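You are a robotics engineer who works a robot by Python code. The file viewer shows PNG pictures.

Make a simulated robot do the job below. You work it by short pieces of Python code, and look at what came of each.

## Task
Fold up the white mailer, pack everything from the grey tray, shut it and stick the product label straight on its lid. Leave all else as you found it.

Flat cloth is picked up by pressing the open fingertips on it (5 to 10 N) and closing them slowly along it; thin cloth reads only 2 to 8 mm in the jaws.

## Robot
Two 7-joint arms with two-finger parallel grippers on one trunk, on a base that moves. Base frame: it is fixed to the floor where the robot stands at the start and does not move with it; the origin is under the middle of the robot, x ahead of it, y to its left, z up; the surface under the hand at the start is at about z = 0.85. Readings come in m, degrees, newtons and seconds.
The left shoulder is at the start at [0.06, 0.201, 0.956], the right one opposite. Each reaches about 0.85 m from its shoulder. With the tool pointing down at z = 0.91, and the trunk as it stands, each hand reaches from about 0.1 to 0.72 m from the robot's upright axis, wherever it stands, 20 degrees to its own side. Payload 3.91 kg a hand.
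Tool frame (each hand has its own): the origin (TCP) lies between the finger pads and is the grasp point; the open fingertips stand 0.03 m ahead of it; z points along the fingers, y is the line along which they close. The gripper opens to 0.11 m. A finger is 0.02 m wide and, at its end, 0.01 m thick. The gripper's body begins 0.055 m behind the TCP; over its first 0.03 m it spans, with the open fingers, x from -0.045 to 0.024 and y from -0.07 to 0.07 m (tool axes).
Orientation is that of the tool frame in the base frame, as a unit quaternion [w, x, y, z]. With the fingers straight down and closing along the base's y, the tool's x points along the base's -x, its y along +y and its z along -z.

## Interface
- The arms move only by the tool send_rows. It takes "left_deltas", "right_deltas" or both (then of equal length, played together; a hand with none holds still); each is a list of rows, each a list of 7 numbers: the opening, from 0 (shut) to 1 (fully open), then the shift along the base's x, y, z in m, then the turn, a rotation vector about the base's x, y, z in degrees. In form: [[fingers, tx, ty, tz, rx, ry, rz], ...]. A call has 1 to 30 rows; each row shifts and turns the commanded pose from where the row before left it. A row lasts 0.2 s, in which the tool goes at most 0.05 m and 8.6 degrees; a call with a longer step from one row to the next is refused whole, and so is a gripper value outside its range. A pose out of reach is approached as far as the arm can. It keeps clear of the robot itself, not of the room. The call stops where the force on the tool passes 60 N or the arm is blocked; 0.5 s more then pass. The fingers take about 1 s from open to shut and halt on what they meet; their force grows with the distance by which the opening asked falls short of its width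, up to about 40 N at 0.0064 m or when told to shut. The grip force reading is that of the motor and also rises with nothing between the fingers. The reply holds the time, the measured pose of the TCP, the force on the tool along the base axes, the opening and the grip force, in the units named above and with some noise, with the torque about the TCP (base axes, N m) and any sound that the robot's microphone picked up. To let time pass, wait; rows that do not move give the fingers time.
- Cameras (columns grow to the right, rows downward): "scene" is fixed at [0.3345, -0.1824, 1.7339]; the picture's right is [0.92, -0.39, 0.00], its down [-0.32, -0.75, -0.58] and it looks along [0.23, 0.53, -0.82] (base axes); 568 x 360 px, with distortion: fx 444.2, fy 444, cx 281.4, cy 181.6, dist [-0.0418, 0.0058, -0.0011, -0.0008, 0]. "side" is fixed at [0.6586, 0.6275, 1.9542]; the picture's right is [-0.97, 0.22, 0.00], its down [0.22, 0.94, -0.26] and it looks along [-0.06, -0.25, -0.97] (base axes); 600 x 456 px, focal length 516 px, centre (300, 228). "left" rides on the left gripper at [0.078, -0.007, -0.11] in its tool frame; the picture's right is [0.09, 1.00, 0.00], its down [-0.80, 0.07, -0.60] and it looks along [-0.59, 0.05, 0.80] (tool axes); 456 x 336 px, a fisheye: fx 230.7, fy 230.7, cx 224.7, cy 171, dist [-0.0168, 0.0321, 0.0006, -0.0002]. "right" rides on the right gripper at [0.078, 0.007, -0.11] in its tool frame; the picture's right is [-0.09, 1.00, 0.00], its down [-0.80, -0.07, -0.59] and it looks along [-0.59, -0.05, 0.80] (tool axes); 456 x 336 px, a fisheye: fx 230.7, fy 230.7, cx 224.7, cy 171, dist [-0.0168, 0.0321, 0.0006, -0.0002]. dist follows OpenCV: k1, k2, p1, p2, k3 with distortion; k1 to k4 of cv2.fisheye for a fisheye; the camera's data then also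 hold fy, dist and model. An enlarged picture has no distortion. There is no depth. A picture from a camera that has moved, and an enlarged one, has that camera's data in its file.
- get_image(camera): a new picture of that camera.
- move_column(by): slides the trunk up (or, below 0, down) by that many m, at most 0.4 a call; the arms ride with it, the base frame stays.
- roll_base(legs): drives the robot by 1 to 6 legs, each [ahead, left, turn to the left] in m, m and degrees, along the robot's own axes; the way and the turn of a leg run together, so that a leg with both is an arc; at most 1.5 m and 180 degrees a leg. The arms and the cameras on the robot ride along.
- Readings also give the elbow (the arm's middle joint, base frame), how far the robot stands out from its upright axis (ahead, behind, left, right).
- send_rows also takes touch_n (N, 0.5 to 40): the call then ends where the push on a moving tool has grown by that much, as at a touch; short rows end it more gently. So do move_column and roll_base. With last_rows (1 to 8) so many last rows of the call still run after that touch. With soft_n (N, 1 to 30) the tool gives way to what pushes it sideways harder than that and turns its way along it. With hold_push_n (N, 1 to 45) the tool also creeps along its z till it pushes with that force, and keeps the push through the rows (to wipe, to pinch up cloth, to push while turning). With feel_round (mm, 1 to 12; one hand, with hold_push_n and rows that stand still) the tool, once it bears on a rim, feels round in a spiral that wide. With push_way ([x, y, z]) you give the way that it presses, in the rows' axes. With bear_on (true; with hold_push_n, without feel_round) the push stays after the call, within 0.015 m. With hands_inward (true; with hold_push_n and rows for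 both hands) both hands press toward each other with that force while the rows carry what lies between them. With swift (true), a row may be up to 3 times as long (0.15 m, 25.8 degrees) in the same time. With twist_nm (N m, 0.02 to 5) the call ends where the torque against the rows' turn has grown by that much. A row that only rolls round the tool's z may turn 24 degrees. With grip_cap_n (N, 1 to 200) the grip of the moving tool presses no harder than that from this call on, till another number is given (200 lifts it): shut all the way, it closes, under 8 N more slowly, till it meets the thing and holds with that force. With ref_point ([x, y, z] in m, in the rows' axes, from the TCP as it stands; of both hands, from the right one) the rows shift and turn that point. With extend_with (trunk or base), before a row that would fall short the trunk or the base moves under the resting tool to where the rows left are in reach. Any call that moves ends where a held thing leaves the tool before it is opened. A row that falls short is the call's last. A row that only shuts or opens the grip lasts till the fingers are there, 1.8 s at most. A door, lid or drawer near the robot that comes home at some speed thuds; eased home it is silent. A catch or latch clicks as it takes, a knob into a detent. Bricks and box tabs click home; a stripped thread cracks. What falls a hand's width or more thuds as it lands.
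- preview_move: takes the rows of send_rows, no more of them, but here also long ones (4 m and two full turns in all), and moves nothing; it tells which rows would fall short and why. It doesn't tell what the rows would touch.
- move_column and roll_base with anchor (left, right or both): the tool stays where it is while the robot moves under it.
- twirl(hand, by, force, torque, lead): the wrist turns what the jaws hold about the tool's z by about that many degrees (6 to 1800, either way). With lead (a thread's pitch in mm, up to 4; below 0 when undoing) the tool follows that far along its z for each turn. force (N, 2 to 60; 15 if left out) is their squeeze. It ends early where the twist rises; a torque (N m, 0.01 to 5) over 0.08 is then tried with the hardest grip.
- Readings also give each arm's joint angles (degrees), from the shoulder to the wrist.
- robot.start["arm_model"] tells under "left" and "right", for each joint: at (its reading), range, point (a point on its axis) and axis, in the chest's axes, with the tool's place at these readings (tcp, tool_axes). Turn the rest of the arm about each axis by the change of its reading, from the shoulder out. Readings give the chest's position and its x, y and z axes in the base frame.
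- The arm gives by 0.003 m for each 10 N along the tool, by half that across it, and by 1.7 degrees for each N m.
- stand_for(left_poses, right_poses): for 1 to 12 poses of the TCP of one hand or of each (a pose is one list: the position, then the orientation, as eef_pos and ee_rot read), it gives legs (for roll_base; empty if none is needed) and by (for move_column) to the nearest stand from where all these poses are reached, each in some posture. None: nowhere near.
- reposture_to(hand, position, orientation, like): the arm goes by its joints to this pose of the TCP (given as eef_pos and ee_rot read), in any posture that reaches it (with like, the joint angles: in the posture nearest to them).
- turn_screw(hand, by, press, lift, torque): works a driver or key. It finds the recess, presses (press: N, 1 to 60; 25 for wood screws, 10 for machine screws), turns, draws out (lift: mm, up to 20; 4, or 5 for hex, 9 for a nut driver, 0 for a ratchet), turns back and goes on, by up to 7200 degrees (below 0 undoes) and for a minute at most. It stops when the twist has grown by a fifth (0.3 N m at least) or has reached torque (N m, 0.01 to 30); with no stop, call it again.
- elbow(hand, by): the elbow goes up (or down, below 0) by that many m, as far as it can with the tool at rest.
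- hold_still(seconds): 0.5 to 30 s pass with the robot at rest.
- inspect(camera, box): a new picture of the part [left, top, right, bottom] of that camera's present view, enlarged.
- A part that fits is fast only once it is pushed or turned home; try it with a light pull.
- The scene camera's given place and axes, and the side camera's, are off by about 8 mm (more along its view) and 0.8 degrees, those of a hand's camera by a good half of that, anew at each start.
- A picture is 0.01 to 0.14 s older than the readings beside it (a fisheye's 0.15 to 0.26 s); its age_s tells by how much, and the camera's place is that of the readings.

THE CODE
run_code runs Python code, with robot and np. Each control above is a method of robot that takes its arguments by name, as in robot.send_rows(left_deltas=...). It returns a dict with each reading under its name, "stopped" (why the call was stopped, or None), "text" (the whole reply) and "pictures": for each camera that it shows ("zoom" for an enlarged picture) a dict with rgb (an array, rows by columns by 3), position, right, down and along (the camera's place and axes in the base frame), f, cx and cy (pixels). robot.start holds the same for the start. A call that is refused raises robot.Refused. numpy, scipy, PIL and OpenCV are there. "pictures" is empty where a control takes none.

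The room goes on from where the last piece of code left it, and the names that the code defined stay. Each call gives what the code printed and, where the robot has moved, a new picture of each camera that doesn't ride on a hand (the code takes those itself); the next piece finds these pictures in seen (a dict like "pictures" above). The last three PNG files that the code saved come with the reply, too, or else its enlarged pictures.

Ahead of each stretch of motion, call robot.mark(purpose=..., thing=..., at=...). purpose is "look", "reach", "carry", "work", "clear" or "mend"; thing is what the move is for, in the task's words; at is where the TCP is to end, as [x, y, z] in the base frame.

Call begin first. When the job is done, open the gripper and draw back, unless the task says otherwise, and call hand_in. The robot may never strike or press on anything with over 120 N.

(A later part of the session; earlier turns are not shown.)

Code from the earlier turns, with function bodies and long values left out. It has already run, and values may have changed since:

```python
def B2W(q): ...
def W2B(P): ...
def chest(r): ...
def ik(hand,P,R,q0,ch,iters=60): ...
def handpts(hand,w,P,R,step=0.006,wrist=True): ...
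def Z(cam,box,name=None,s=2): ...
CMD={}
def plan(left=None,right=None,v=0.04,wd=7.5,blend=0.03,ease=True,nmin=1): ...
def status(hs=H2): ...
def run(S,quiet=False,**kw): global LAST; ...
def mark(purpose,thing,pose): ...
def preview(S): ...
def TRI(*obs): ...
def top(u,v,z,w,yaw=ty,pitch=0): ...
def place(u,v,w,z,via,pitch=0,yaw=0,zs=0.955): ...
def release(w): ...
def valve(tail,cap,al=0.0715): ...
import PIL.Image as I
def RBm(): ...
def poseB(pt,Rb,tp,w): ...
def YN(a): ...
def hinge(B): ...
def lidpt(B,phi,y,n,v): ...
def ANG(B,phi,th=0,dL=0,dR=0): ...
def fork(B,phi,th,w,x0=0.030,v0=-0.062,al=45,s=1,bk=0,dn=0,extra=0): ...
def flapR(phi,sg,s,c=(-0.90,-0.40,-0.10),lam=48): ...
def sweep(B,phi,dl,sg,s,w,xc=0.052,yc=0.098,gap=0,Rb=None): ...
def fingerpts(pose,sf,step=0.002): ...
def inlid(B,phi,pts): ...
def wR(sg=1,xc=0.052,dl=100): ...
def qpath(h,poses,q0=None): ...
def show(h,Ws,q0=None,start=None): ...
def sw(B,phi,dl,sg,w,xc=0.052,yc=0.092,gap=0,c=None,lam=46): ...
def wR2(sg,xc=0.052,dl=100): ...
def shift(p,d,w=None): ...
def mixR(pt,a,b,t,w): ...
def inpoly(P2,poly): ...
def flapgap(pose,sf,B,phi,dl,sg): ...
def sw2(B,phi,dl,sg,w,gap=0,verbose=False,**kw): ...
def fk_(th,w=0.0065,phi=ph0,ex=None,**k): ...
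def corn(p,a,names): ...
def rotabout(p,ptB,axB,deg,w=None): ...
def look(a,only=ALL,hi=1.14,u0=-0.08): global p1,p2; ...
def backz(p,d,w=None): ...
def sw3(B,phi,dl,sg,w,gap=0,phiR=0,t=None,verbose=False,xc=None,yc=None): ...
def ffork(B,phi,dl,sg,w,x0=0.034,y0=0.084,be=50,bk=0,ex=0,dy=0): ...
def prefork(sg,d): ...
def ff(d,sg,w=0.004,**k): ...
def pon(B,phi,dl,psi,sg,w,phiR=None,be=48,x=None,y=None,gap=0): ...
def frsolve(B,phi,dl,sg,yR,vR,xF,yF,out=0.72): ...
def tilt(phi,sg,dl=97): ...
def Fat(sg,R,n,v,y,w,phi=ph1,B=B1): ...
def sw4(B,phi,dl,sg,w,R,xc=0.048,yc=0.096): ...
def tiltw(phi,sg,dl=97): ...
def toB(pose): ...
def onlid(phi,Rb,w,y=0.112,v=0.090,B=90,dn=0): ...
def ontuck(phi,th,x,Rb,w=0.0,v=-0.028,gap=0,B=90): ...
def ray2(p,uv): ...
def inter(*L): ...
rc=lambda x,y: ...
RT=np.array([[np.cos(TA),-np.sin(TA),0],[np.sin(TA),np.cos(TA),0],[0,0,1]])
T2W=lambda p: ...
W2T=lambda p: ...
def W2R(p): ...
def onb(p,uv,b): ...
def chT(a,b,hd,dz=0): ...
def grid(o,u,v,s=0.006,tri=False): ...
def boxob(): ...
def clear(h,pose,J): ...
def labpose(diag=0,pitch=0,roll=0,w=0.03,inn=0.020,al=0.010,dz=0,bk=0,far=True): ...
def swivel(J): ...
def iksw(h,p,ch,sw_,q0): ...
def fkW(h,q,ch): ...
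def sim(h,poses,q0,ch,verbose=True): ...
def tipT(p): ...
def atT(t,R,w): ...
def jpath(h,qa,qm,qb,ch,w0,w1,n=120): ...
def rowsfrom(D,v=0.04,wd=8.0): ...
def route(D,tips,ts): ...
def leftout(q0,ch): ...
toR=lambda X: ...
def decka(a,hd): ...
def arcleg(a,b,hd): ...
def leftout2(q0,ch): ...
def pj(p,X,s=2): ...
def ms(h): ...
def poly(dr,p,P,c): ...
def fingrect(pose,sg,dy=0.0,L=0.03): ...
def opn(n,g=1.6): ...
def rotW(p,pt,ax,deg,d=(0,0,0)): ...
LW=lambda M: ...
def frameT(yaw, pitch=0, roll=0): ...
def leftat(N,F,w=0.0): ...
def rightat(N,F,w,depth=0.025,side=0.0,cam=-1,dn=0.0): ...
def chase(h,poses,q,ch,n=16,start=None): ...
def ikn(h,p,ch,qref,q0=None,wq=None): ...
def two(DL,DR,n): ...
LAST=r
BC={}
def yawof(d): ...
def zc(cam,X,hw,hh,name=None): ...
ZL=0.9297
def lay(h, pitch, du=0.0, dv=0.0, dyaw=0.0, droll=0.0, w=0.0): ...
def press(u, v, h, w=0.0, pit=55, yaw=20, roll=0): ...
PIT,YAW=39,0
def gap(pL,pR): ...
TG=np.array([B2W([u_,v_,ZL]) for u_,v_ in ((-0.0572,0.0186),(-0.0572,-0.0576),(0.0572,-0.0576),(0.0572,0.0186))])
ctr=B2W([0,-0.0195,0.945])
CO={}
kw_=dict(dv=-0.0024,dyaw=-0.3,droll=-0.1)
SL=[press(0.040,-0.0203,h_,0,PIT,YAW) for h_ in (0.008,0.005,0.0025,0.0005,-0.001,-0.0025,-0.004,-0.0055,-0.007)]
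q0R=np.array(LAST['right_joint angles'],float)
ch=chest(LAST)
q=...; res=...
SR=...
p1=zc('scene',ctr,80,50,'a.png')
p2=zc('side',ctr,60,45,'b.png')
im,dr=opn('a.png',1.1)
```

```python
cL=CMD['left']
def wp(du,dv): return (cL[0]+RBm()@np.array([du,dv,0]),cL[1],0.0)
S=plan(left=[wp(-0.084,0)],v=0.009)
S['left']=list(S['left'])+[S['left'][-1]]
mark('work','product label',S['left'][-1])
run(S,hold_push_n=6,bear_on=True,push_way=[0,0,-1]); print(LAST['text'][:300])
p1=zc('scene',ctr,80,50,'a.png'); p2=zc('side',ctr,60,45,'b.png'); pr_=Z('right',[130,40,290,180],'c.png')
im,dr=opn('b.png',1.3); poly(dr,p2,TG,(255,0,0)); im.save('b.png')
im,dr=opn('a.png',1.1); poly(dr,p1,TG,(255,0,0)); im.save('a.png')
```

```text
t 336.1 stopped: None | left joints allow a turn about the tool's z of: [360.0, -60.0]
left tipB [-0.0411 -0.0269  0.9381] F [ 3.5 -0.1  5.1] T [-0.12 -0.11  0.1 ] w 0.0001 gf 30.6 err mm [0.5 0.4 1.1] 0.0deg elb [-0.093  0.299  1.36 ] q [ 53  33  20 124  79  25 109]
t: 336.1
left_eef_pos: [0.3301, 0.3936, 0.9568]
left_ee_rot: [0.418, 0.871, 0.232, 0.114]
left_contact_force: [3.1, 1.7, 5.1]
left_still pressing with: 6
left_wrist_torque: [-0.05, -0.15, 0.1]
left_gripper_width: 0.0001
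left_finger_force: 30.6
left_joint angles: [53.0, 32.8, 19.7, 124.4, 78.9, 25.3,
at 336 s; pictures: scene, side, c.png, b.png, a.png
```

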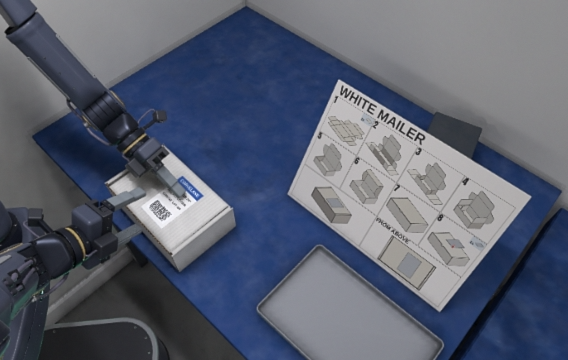

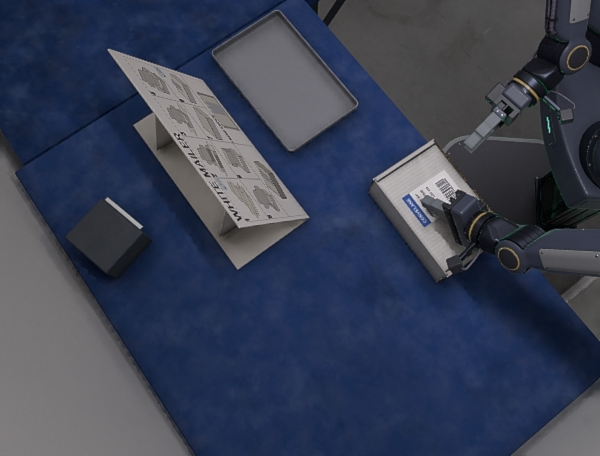

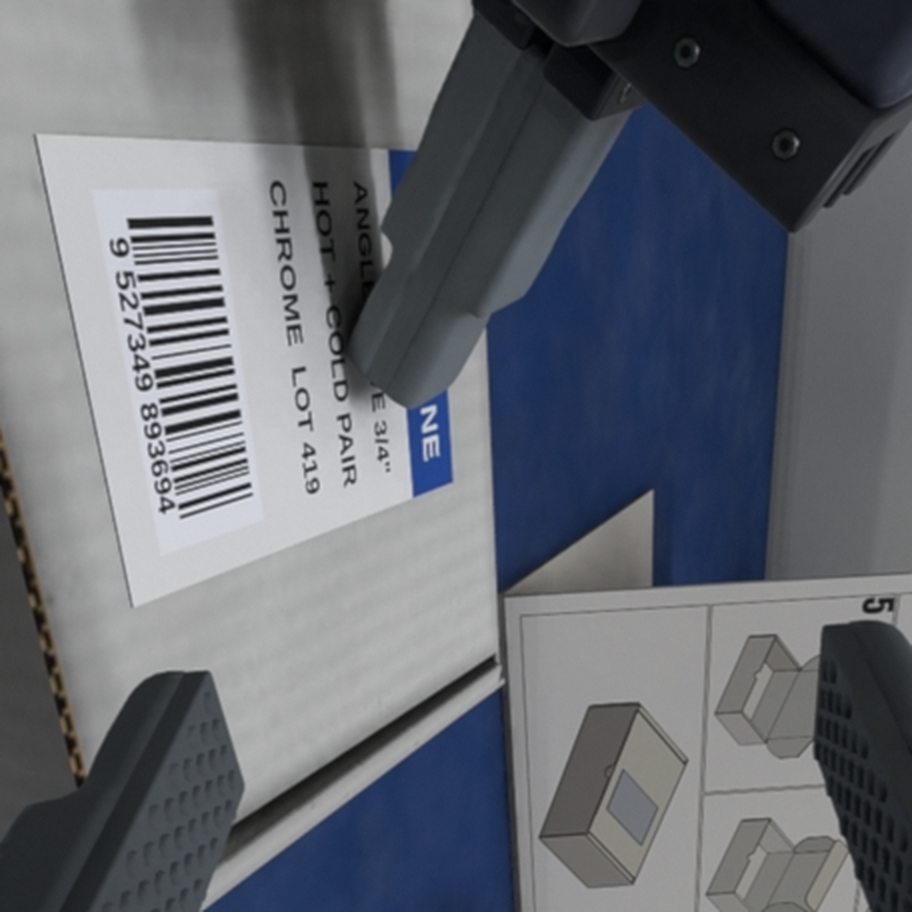

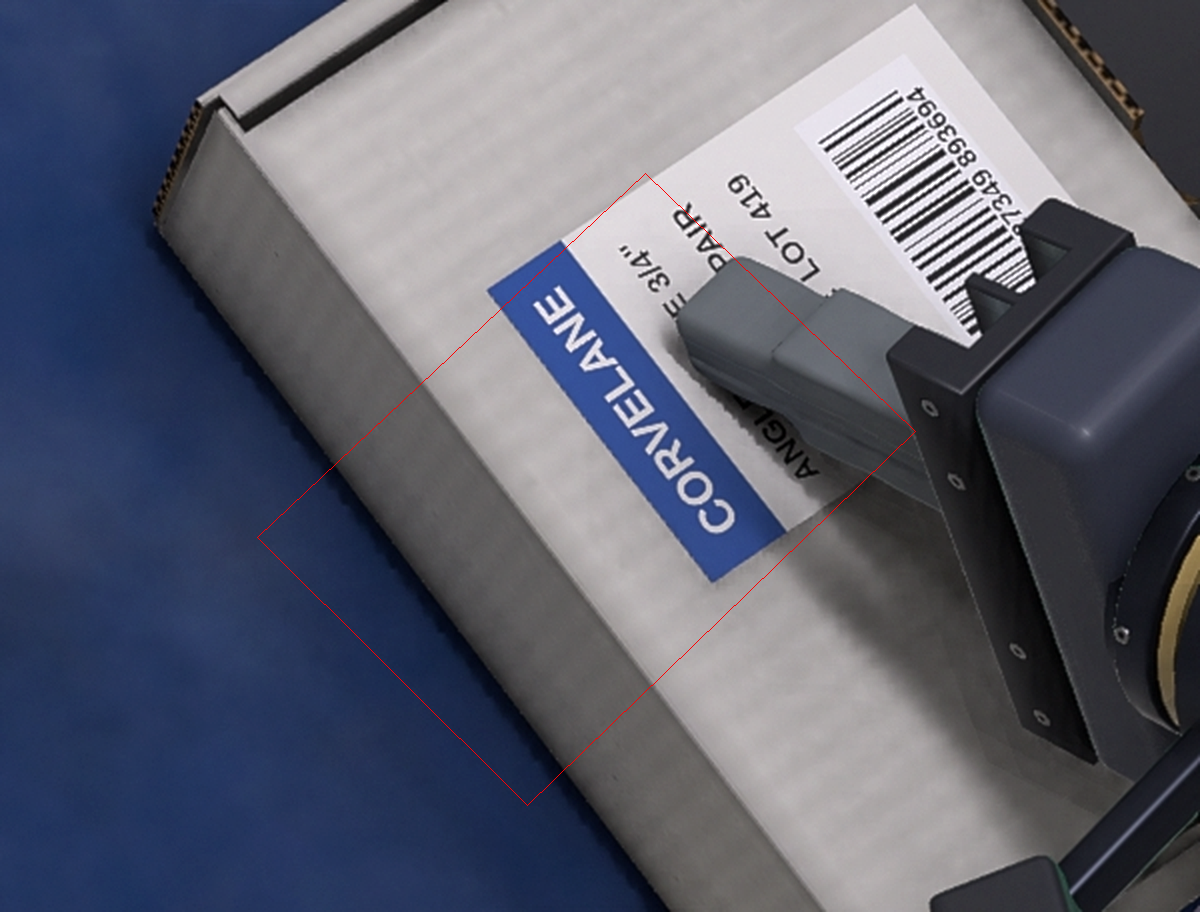

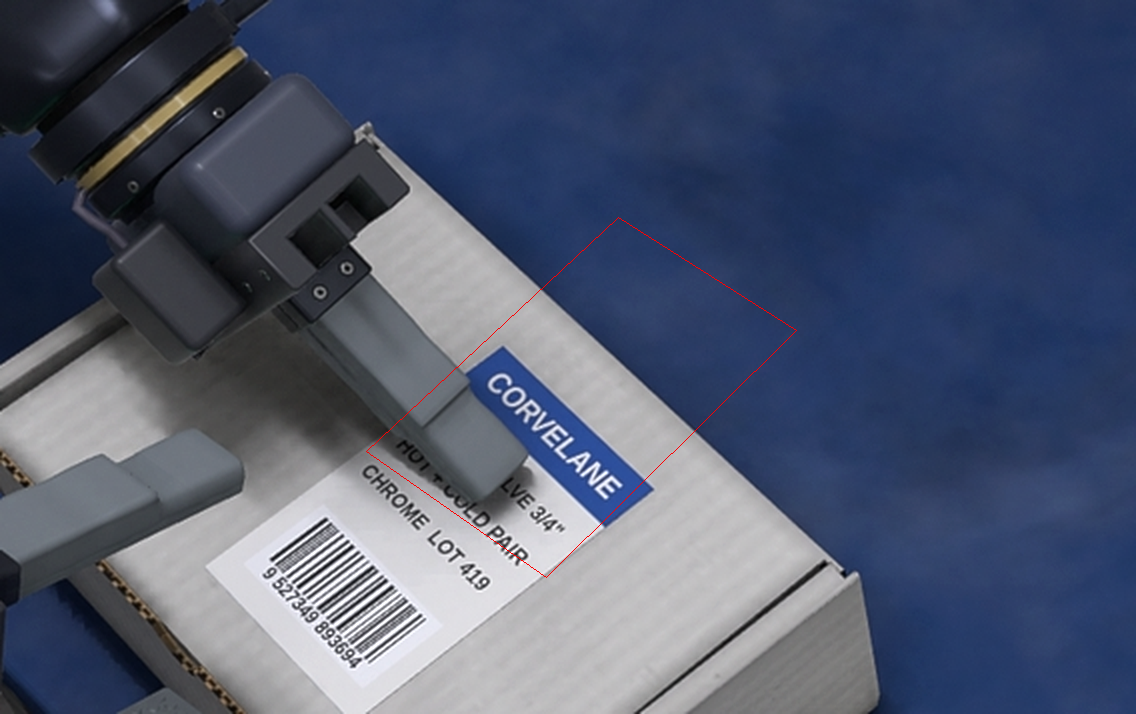

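```python
pS=Z('scene',[95,140,245,280],'a.png'); pD=Z('side',[355,128,505,290],'b.png')
im,dr=opn('b.png',1.5); im.save('b.png')
ob={'FR':((655,488),(487,290)),'FL':((502,345),(712,582))}
for k,(a,b) in ob.items():
    X,res=TRI((p1,a),(p2,b)); print(k,np.round(W2B(X),4),np.round(W2T(X),4),round(res,4)); CO[k]=X
print(yawof(CO['FL']-CO['FR'])-90)
```

```text
FR [-0.0144 -0.0625  0.9308] [0.4923 0.1754 0.9308] 0.0001
FL [-0.0031  0.0122  0.9313] [0.4949 0.2509 0.9313] 0.0002
21.306426212021876
at 336 s; pictures: a.png, b.png
```

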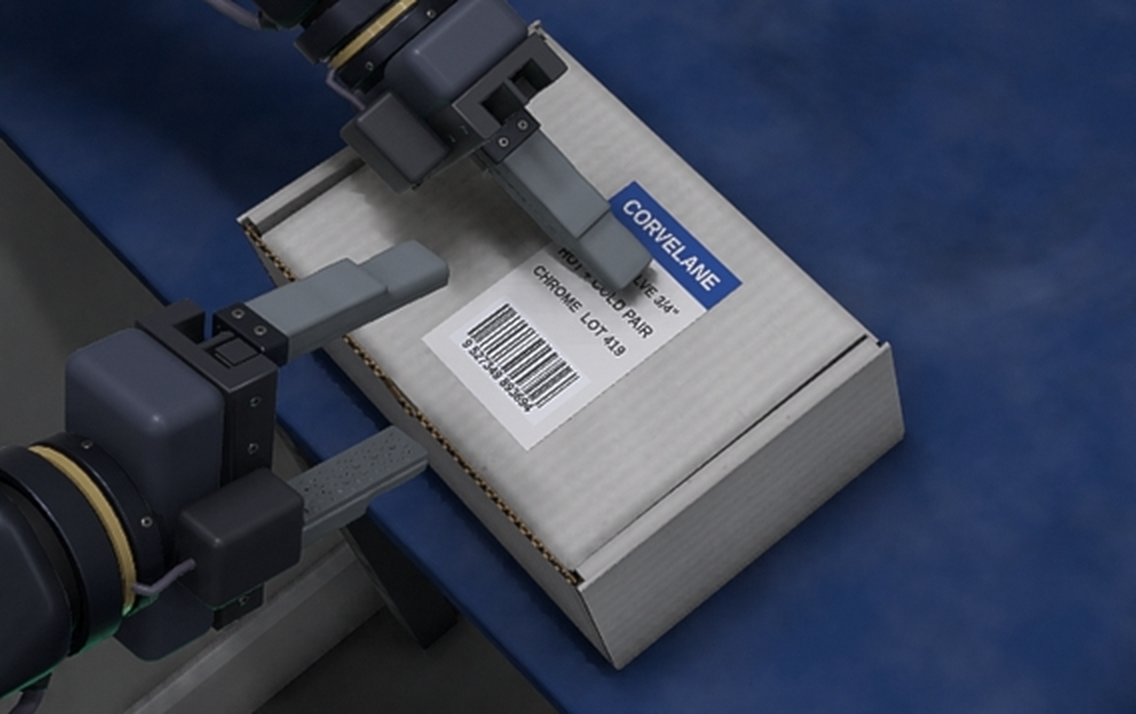

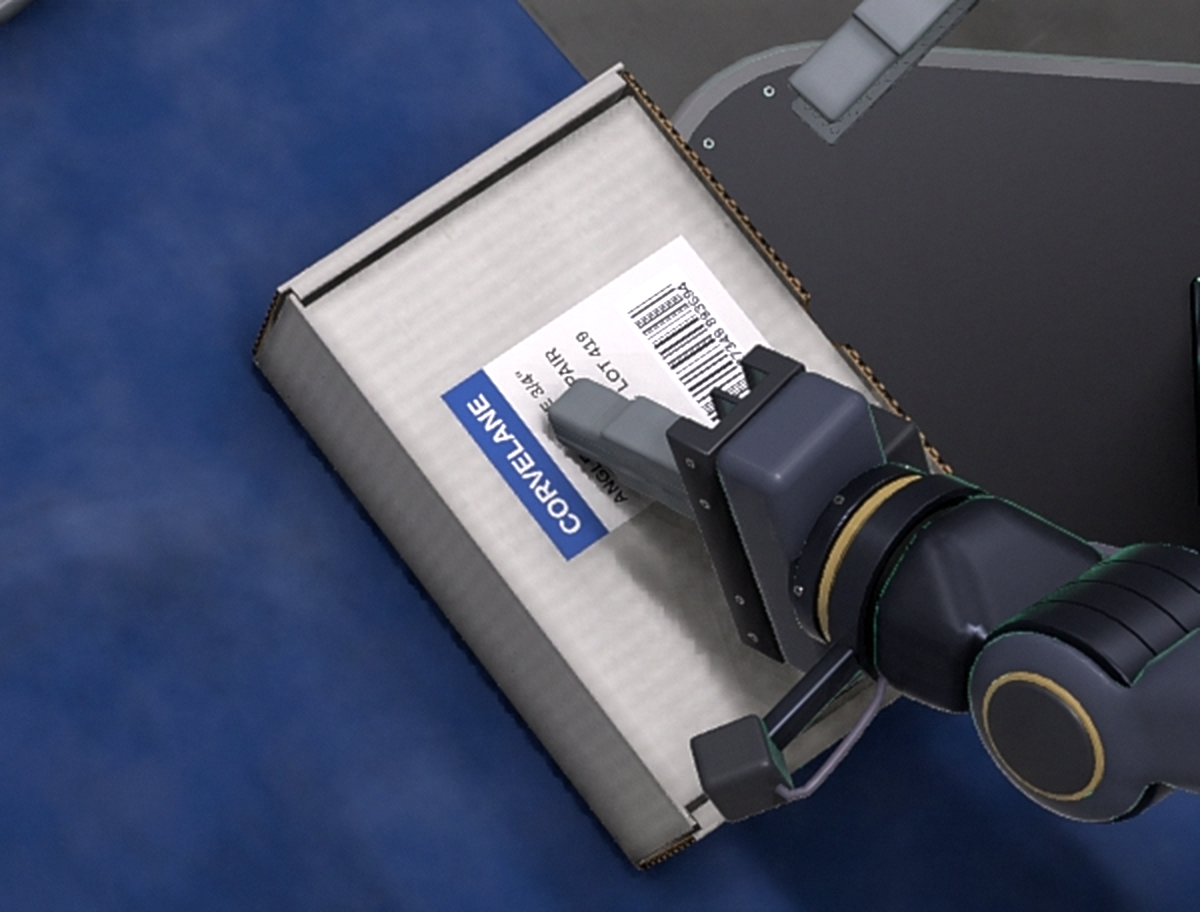

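```python
oc={'BR':((887,342),(278,290)),'FR':((581,591),(620,63)),'BL':((535,20),(697,839))}
for k,(a,b) in oc.items():
    X,res=TRI((pS,a),(pD,b)); BC[k]=X; print(k,np.round(W2T(X),4),round(res,4))
print(yawof(BC['BL']-BC['BR'])-90,yawof(BC['BR']-BC['FR']))
cL=CMD['left']; dW=RT@np.array([0.058,0.002,0]) if abs((T2W((1,0,0))-RT@np.array([1,0,0]))).max()<1e-6 else None; print(dW)
S=plan(left=[(cL[0]+dW,cL[1],0.0)],v=0.009); S['left']=list(S['left'])+[S['left'][-1]]
mark('mend','white mailer',S['left'][-1])
run(S,hold_push_n=6,bear_on=True,push_way=[0,0,-1])
pS=Z('scene',[105,125,265,275],'a.png'); pD=Z('side',[340,135,505,300],'b.png')
im,dr=opn('b.png',1.3); im.save('b.png')
```

```text
BR [0.5141 0.1082 0.9313] 0.0006
FR [0.3538 0.1133 0.93  ] 0.0001
BL [0.5227 0.3558 0.9303] 0.0006
21.296586021050672 21.48426693478841
[0.0525 0.0248 0.    ]
t 338.2 stopped: None | left joints allow a turn about the tool's z of: [360.0, -50.0]
left tipB [ 0.011  -0.0321  0.9365] F [-4.7  1.8  6. ] T [-0.09  0.09 -0.04] w 0.0001 gf 30.8 err mm [-0.7  0.9  1.4] 0.0deg elb [-0.083  0.279  1.352] q [ 47  35  13 113  65  31 125]
at 338 s; pictures: scene, side, a.png, b.png
```

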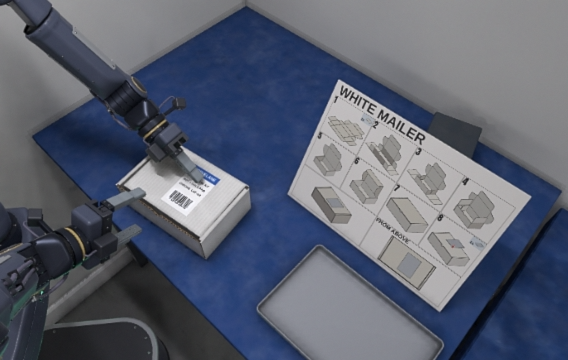

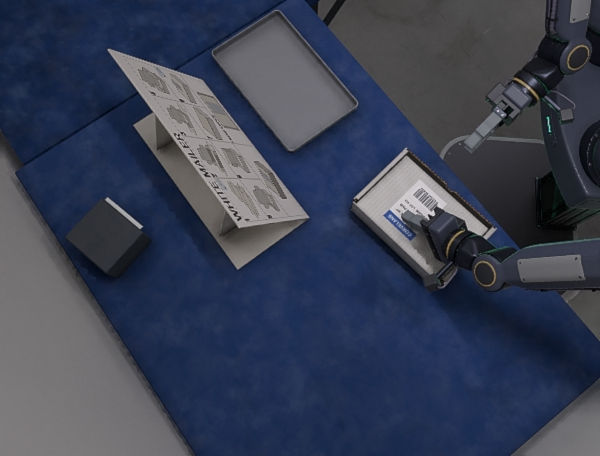

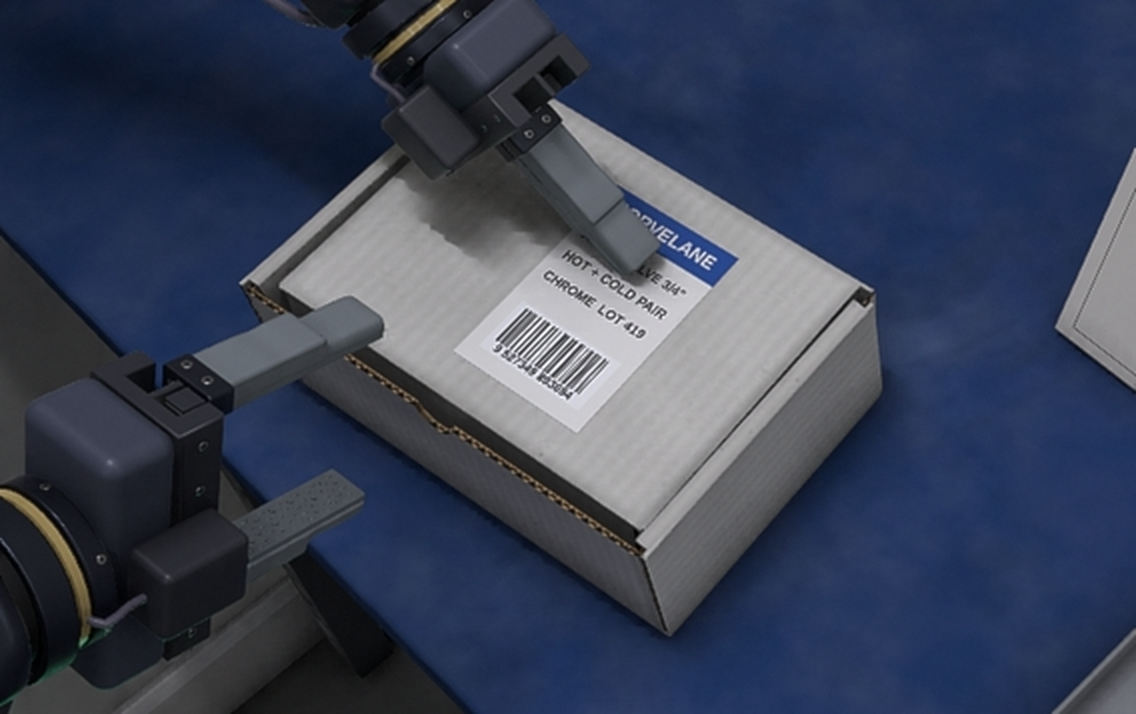

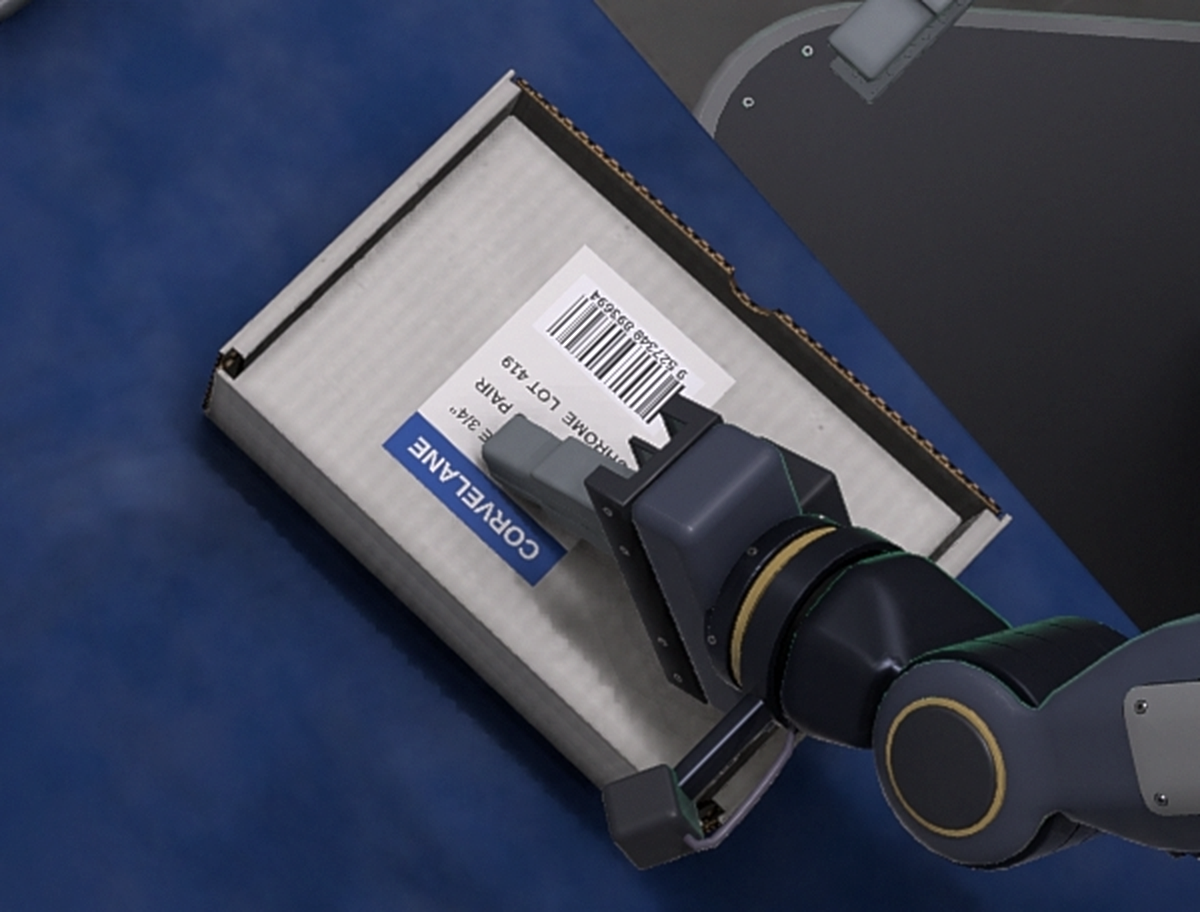

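```python
oc={'FR':((646,555),(511,69)),'FL':((240,282),(1013,517)),'BR':((876,291),(218,353)),'lFR':((637,529),(513,117)),'lFL':((281,288),(962,517)),'lBR':((857,287),(234,381)),
    'NR':((577,433),(585,245)),'NL':((454,351),(736,381)),'LFR':((738,259),(382,446))}
for k,(a,b) in oc.items():
    X,res=TRI((pS,a),(pD,b)); BC[k]=X; print(k,np.round(W2T(X),4),round(res,4))
thn=yawof(BC['FL']-BC['FR'])-90; print(thn,yawof(BC['BR']-BC['FR']),'label',yawof(BC['NL']-BC['NR'])-90,yawof(BC['LFR']-BC['NR']))
TH=np.radians(thn); C0=np.r_[((BC['FL']+BC['BR'])/2)[:2],0]
for k in oc: print(k,np.round(W2B(BC[k]),4))
status(['left'])
```

```text
FR [0.4136 0.0942 0.9328] 0.0002
FL [0.3777 0.3401 0.9313] 0.0004
BR [0.5745 0.118  0.9365] 0.0001
lFR [0.4216 0.1092 0.9258] 0.001
lFL [0.3899 0.3289 0.9246] 0.0007
lBR [0.5738 0.1293 0.9292] 0.0007
NR [0.4339 0.1651 0.9271] 0.0002
NL [0.4233 0.2398 0.9271] 0.0001
LFR [0.5459 0.1814 0.93  ] 0.0002
31.598440273465428 31.708592566646356 label 31.40157700929423 31.577815015769485
FR [-0.0813 -0.1244  0.9328]
FL [-0.0813  0.1241  0.9313]
BR [ 0.0813 -0.1241  0.9365]
lFR [-0.0712 -0.1107  0.9258]
lFL [-0.0708  0.1112  0.9246]
lBR [ 0.0823 -0.1128  0.9292]
NR [-0.0509 -0.0572  0.9271]
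NL [-0.0507  0.0183  0.9271]
LFR [ 0.0622 -0.0572  0.93  ]
left tipB [ 0.0346 -0.0258  0.9365] F [-4.7  1.9  6. ] T [-0.09  0.09 -0.04] w 0.0001 gf 30.8 err mm [-0.7  0.9  1.4] 0.0deg elb [-0.05   0.288  1.352] q [ 47  35  13 113  65  31 125]
at 338 s; pictures: none, as the robot has not moved
```

```python
def tile(specs,name,g=1.3):
    ims=[]
    for cam,X,hw in specs:
        p=zc(cam,X,hw,hw); im=I.fromarray(np.clip(p['rgb']*g,0,255).astype(np.uint8)); ims.append(im.resize((600,int(600*im.height/im.width)),I.LANCZOS))
    W_=I.new('RGB',(1200,max(i.height for i in ims)*((len(ims)+1)//2)))
    for i,m in enumerate(ims): W_.paste(m,((i%2)*600,(i//2)*max(i_.height for i_ in ims)))
    W_.save(name)
tile([('scene',B2W([0.07,-0.125,0.90]),28),('side',B2W([0.08,-0.125,0.91]),22),('scene',B2W([-0.08,-0.125,0.90]),28),('side',B2W([-0.08,-0.125,0.93]),22)],'a.png')
pr_=Z('right',[40,0,340,260],'c.png'); pl_=Z('left',[0,0,456,336],'b.png')
```

```text
at 338 s; pictures: a.png, c.png, b.png
```

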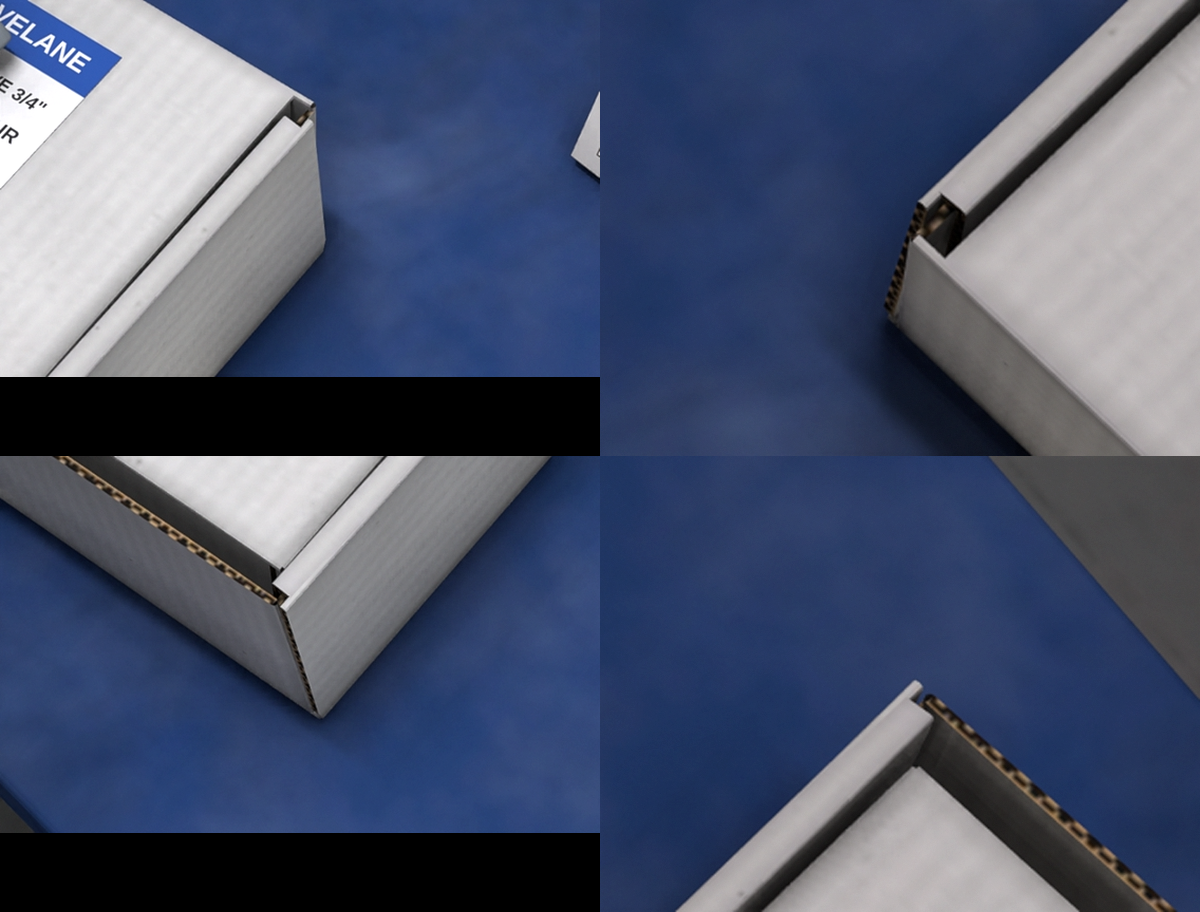

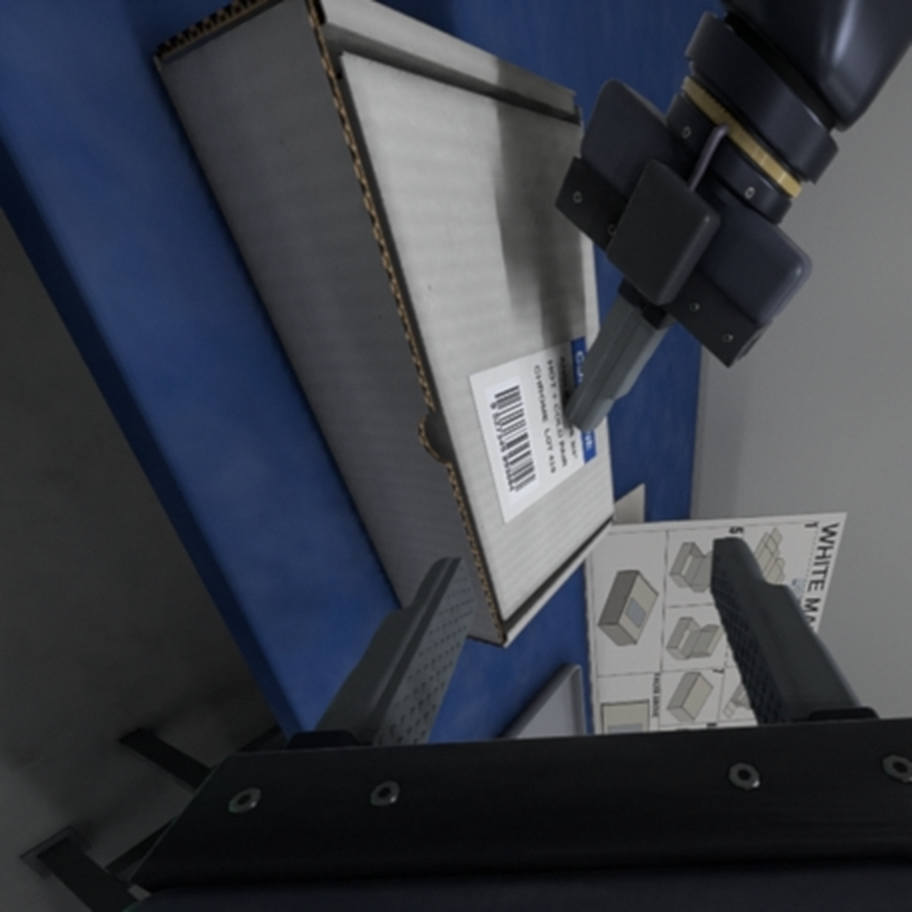

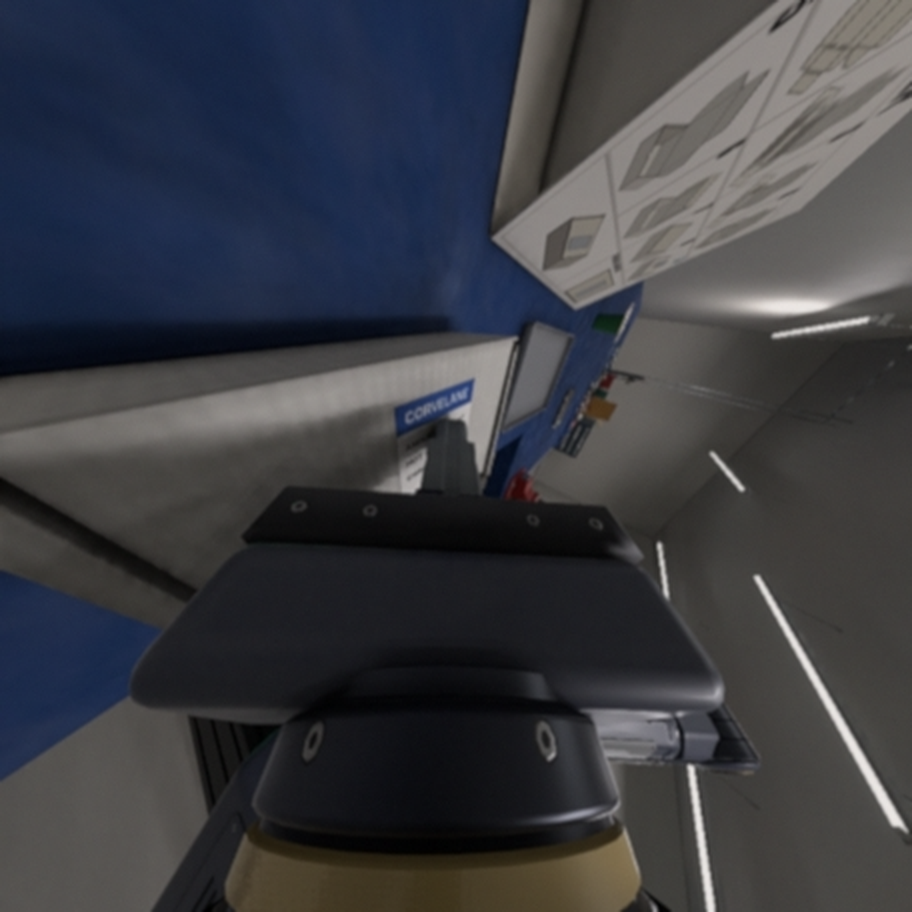

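```python
cL=CMD['left']
SL=[wp(-d_,-0.0006) for d_ in (0.002,0.0045,0.007,0.009,0.0105,0.0115,0.0115,0.0115)]
mark('mend','white mailer',SL[-1])
run({'left':SL},hold_push_n=5,bear_on=True,push_way=[0,0,-1])
pS=Z('scene',[105,125,265,275],'a.png'); pD=Z('side',[340,135,505,300],'b.png')
im,dr=opn('b.png',1.3); im.save('b.png'); pr_=Z('right',[40,0,340,260],'c.png')
```

```text
t 340.0 stopped: None | left joints allow a turn about the tool's z of: [360.0, -50.0]
left tipB [ 0.0276 -0.0262  0.9375] F [ 4.4 -0.3  4.5] T [-0.09 -0.1   0.09] w 0.0001 gf 31.3 err mm [0.7 0.3 0.9] 0.0deg elb [-0.048  0.292  1.356] q [ 48  34  14 115  68  29 122]
at 340 s; pictures: scene, side, a.png, b.png, c.png
```

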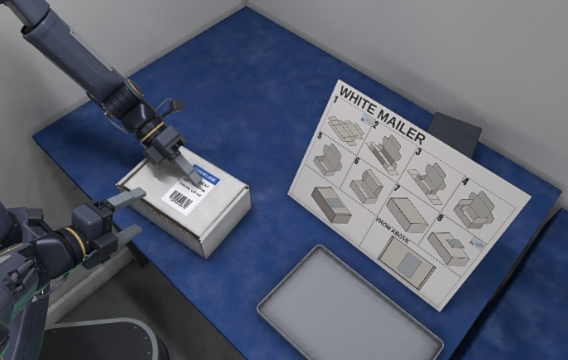

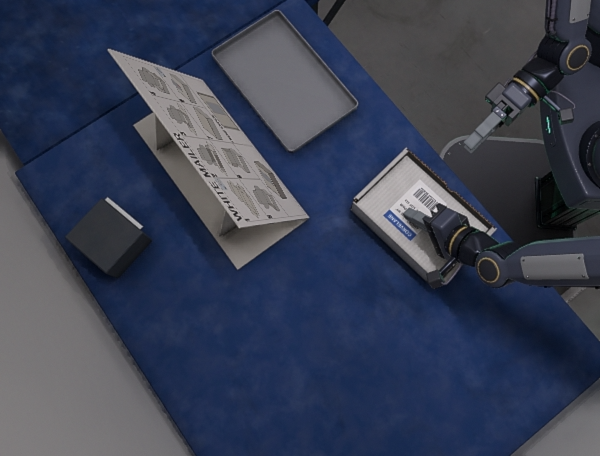

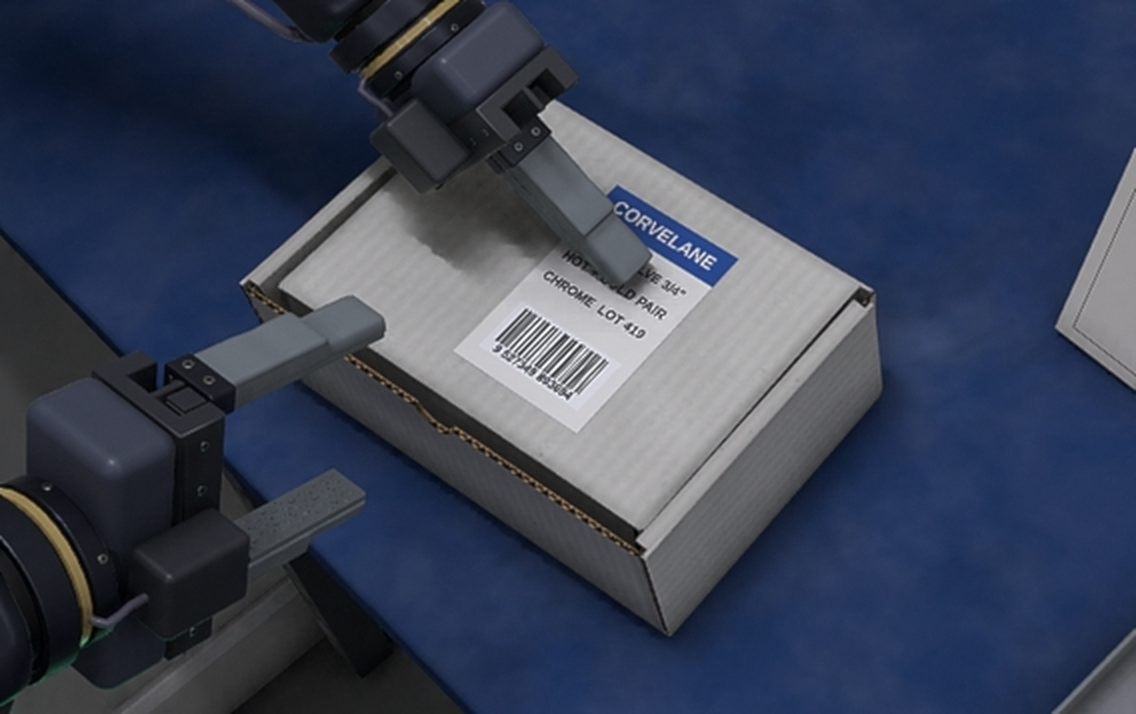

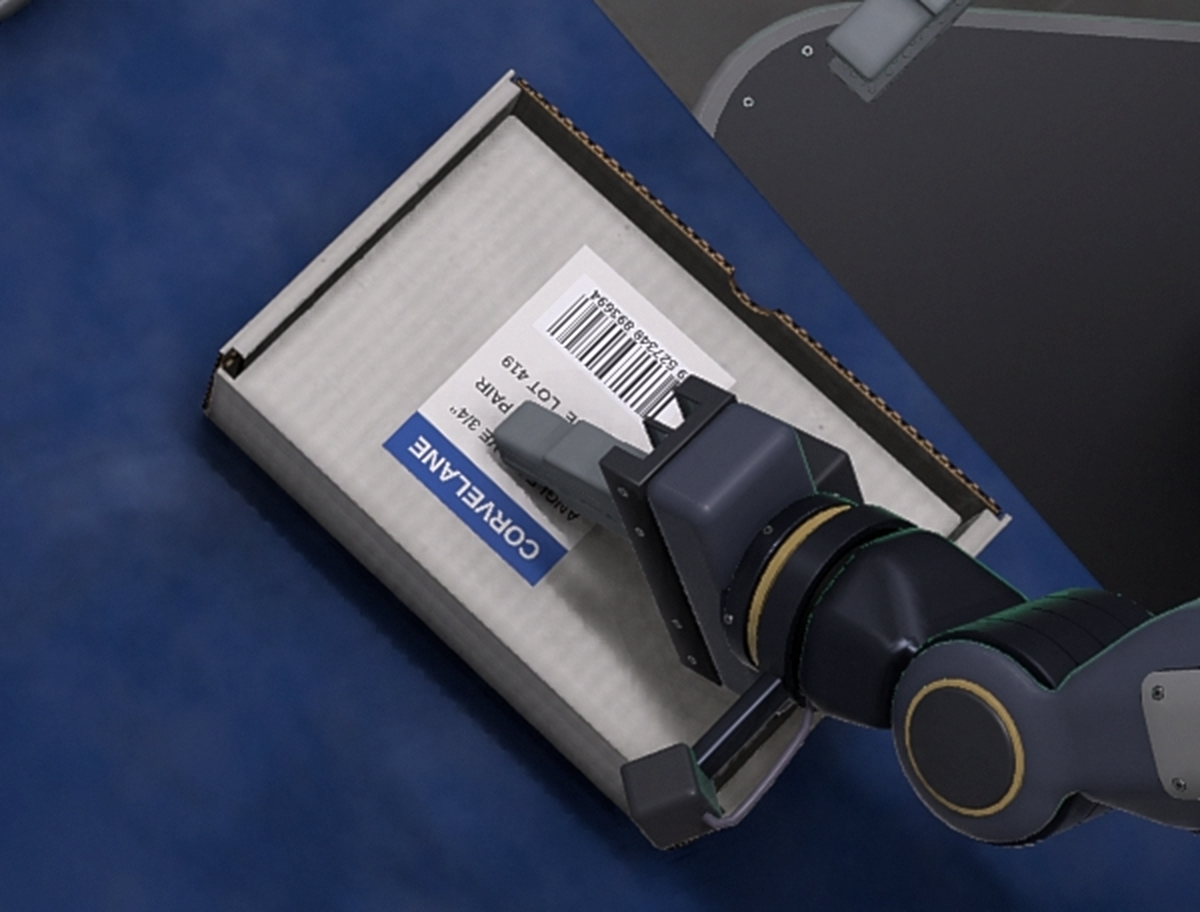

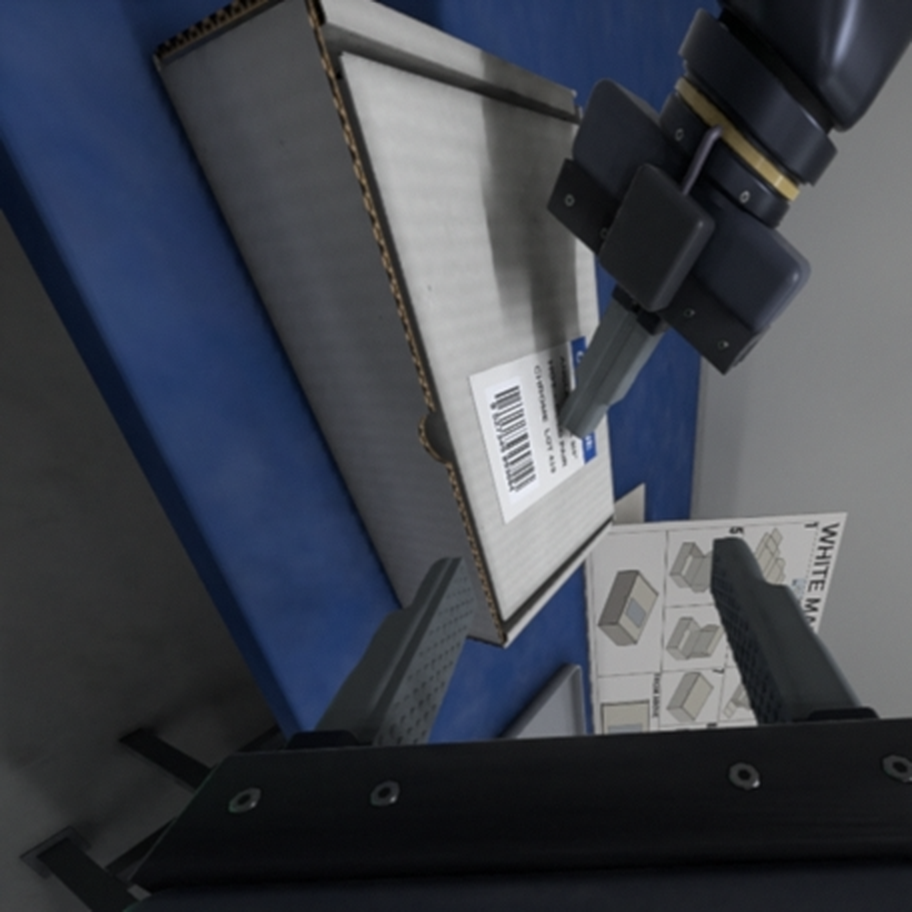

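```python
hs=lambda u:-0.0002+(u-0.035)*0.0256
def pp_(u,v,dh): return press(u,v,hs(u)+dh,0,PIT,YAW)
def here():
    c=CMD['left']; e=W2B(c[0]+0.03*c[1][:,2]-0.009*c[1][:,1]); return e[0],e[1],e[2]-ZL-hs(e[0])
def hop(a,b,d0,d1,H=0.007):
    L=np.hypot(b[0]-a[0],b[1]-a[1]); ts=[0.0,0.3,0.75,1.0,1.0] if L<0.03 else [0.0,0.2,0.55,0.88,1.0,1.0]
    hh=[0.004]+[H]*(len(ts)-3)+[0.004,d1]
    return [pp_(a[0]+t*(b[0]-a[0]),a[1]+t*(b[1]-a[1]),h_) for t,h_ in zip(ts,hh)]
print(np.round(here(),4),round(gap(pp_(-0.034,-0.043,0),CMD['right']),3),round(gap(pp_(-0.034,0.004,0),CMD['right']),3))
for tg in ((0.006,-0.0195),(-0.033,-0.0195)):
    a=here(); rows=hop(a,tg,a[2],0.0005)
    mark('work','product label',rows[-1])
    run({'left':rows})
    run({'left':[CMD['left']]*4},hold_push_n=7,push_way=[0,0,-1]); print('cmd',np.round(here(),4))
pS=Z('scene',[105,125,265,275],'a.png'); pD=Z('side',[340,135,505,300],'b.png')
im,dr=opn('b.png',1.3); im.save('b.png'); pr_=Z('right',[40,0,340,260],'c.png')
```

```text
[ 0.0271 -0.0208  0.0003] 0.049 0.075
t 341.4 stopped: None | left joints allow a turn about the tool's z of: [360.0, -60.0]
left tipB [ 0.0031 -0.0235  0.9357] F [0.2 0.3 3.1] T [-0.02 -0.03  0.  ] w 0.0001 gf 31.8 err mm [-2.8  1.7 -0.6] 0.2deg elb [-0.054  0.299  1.354] q [ 50  34  18 120  76  26 114]
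t 342.3 stopped: None | left joints allow a turn about the tool's z of: [360.0, -60.0]
left tipB [ 0.0032 -0.0234  0.9352] F [-0.1  0.9  6.9] T [-0.13 -0.05  0.  ] w 0.0001 gf 30.6 err mm [-0.   0.7  1.5] 0.0deg elb [-0.055  0.302  1.355] q [ 51  34  18 120  76  26 114]
cmd [ 0.0032 -0.0185 -0.002 ]
t 344.4 stopped: None | left joints allow a turn about the tool's z of: [360.0, -70.0]
left tipB [-0.0325 -0.0273  0.9352] F [-1.2 -1.9  1.9] T [-0.06  0.01 -0.02] w 0.0001 gf 30.7 err mm [ 0.6 -2.1 -0. ] 0.5deg elb [-0.053  0.304  1.358] q [ 52  33  21 127  90  23 101]
t 345.5 stopped: None | left joints allow a turn about the tool's z of: [360.0, -70.0]
left tipB [-0.0326 -0.0264  0.9344] F [-1.5 -2.2  5.8] T [-0.17  0.03 -0.07] w 0.0001 gf 30.8 err mm [-0.2 -0.1  1. ] 0.0deg elb [-0.055  0.306  1.357] q [ 52  34  21 127  90  23 100]
cmd [-0.0324 -0.0207 -0.0014]
at 346 s; pictures: scene, side, a.png, b.png, c.png
```

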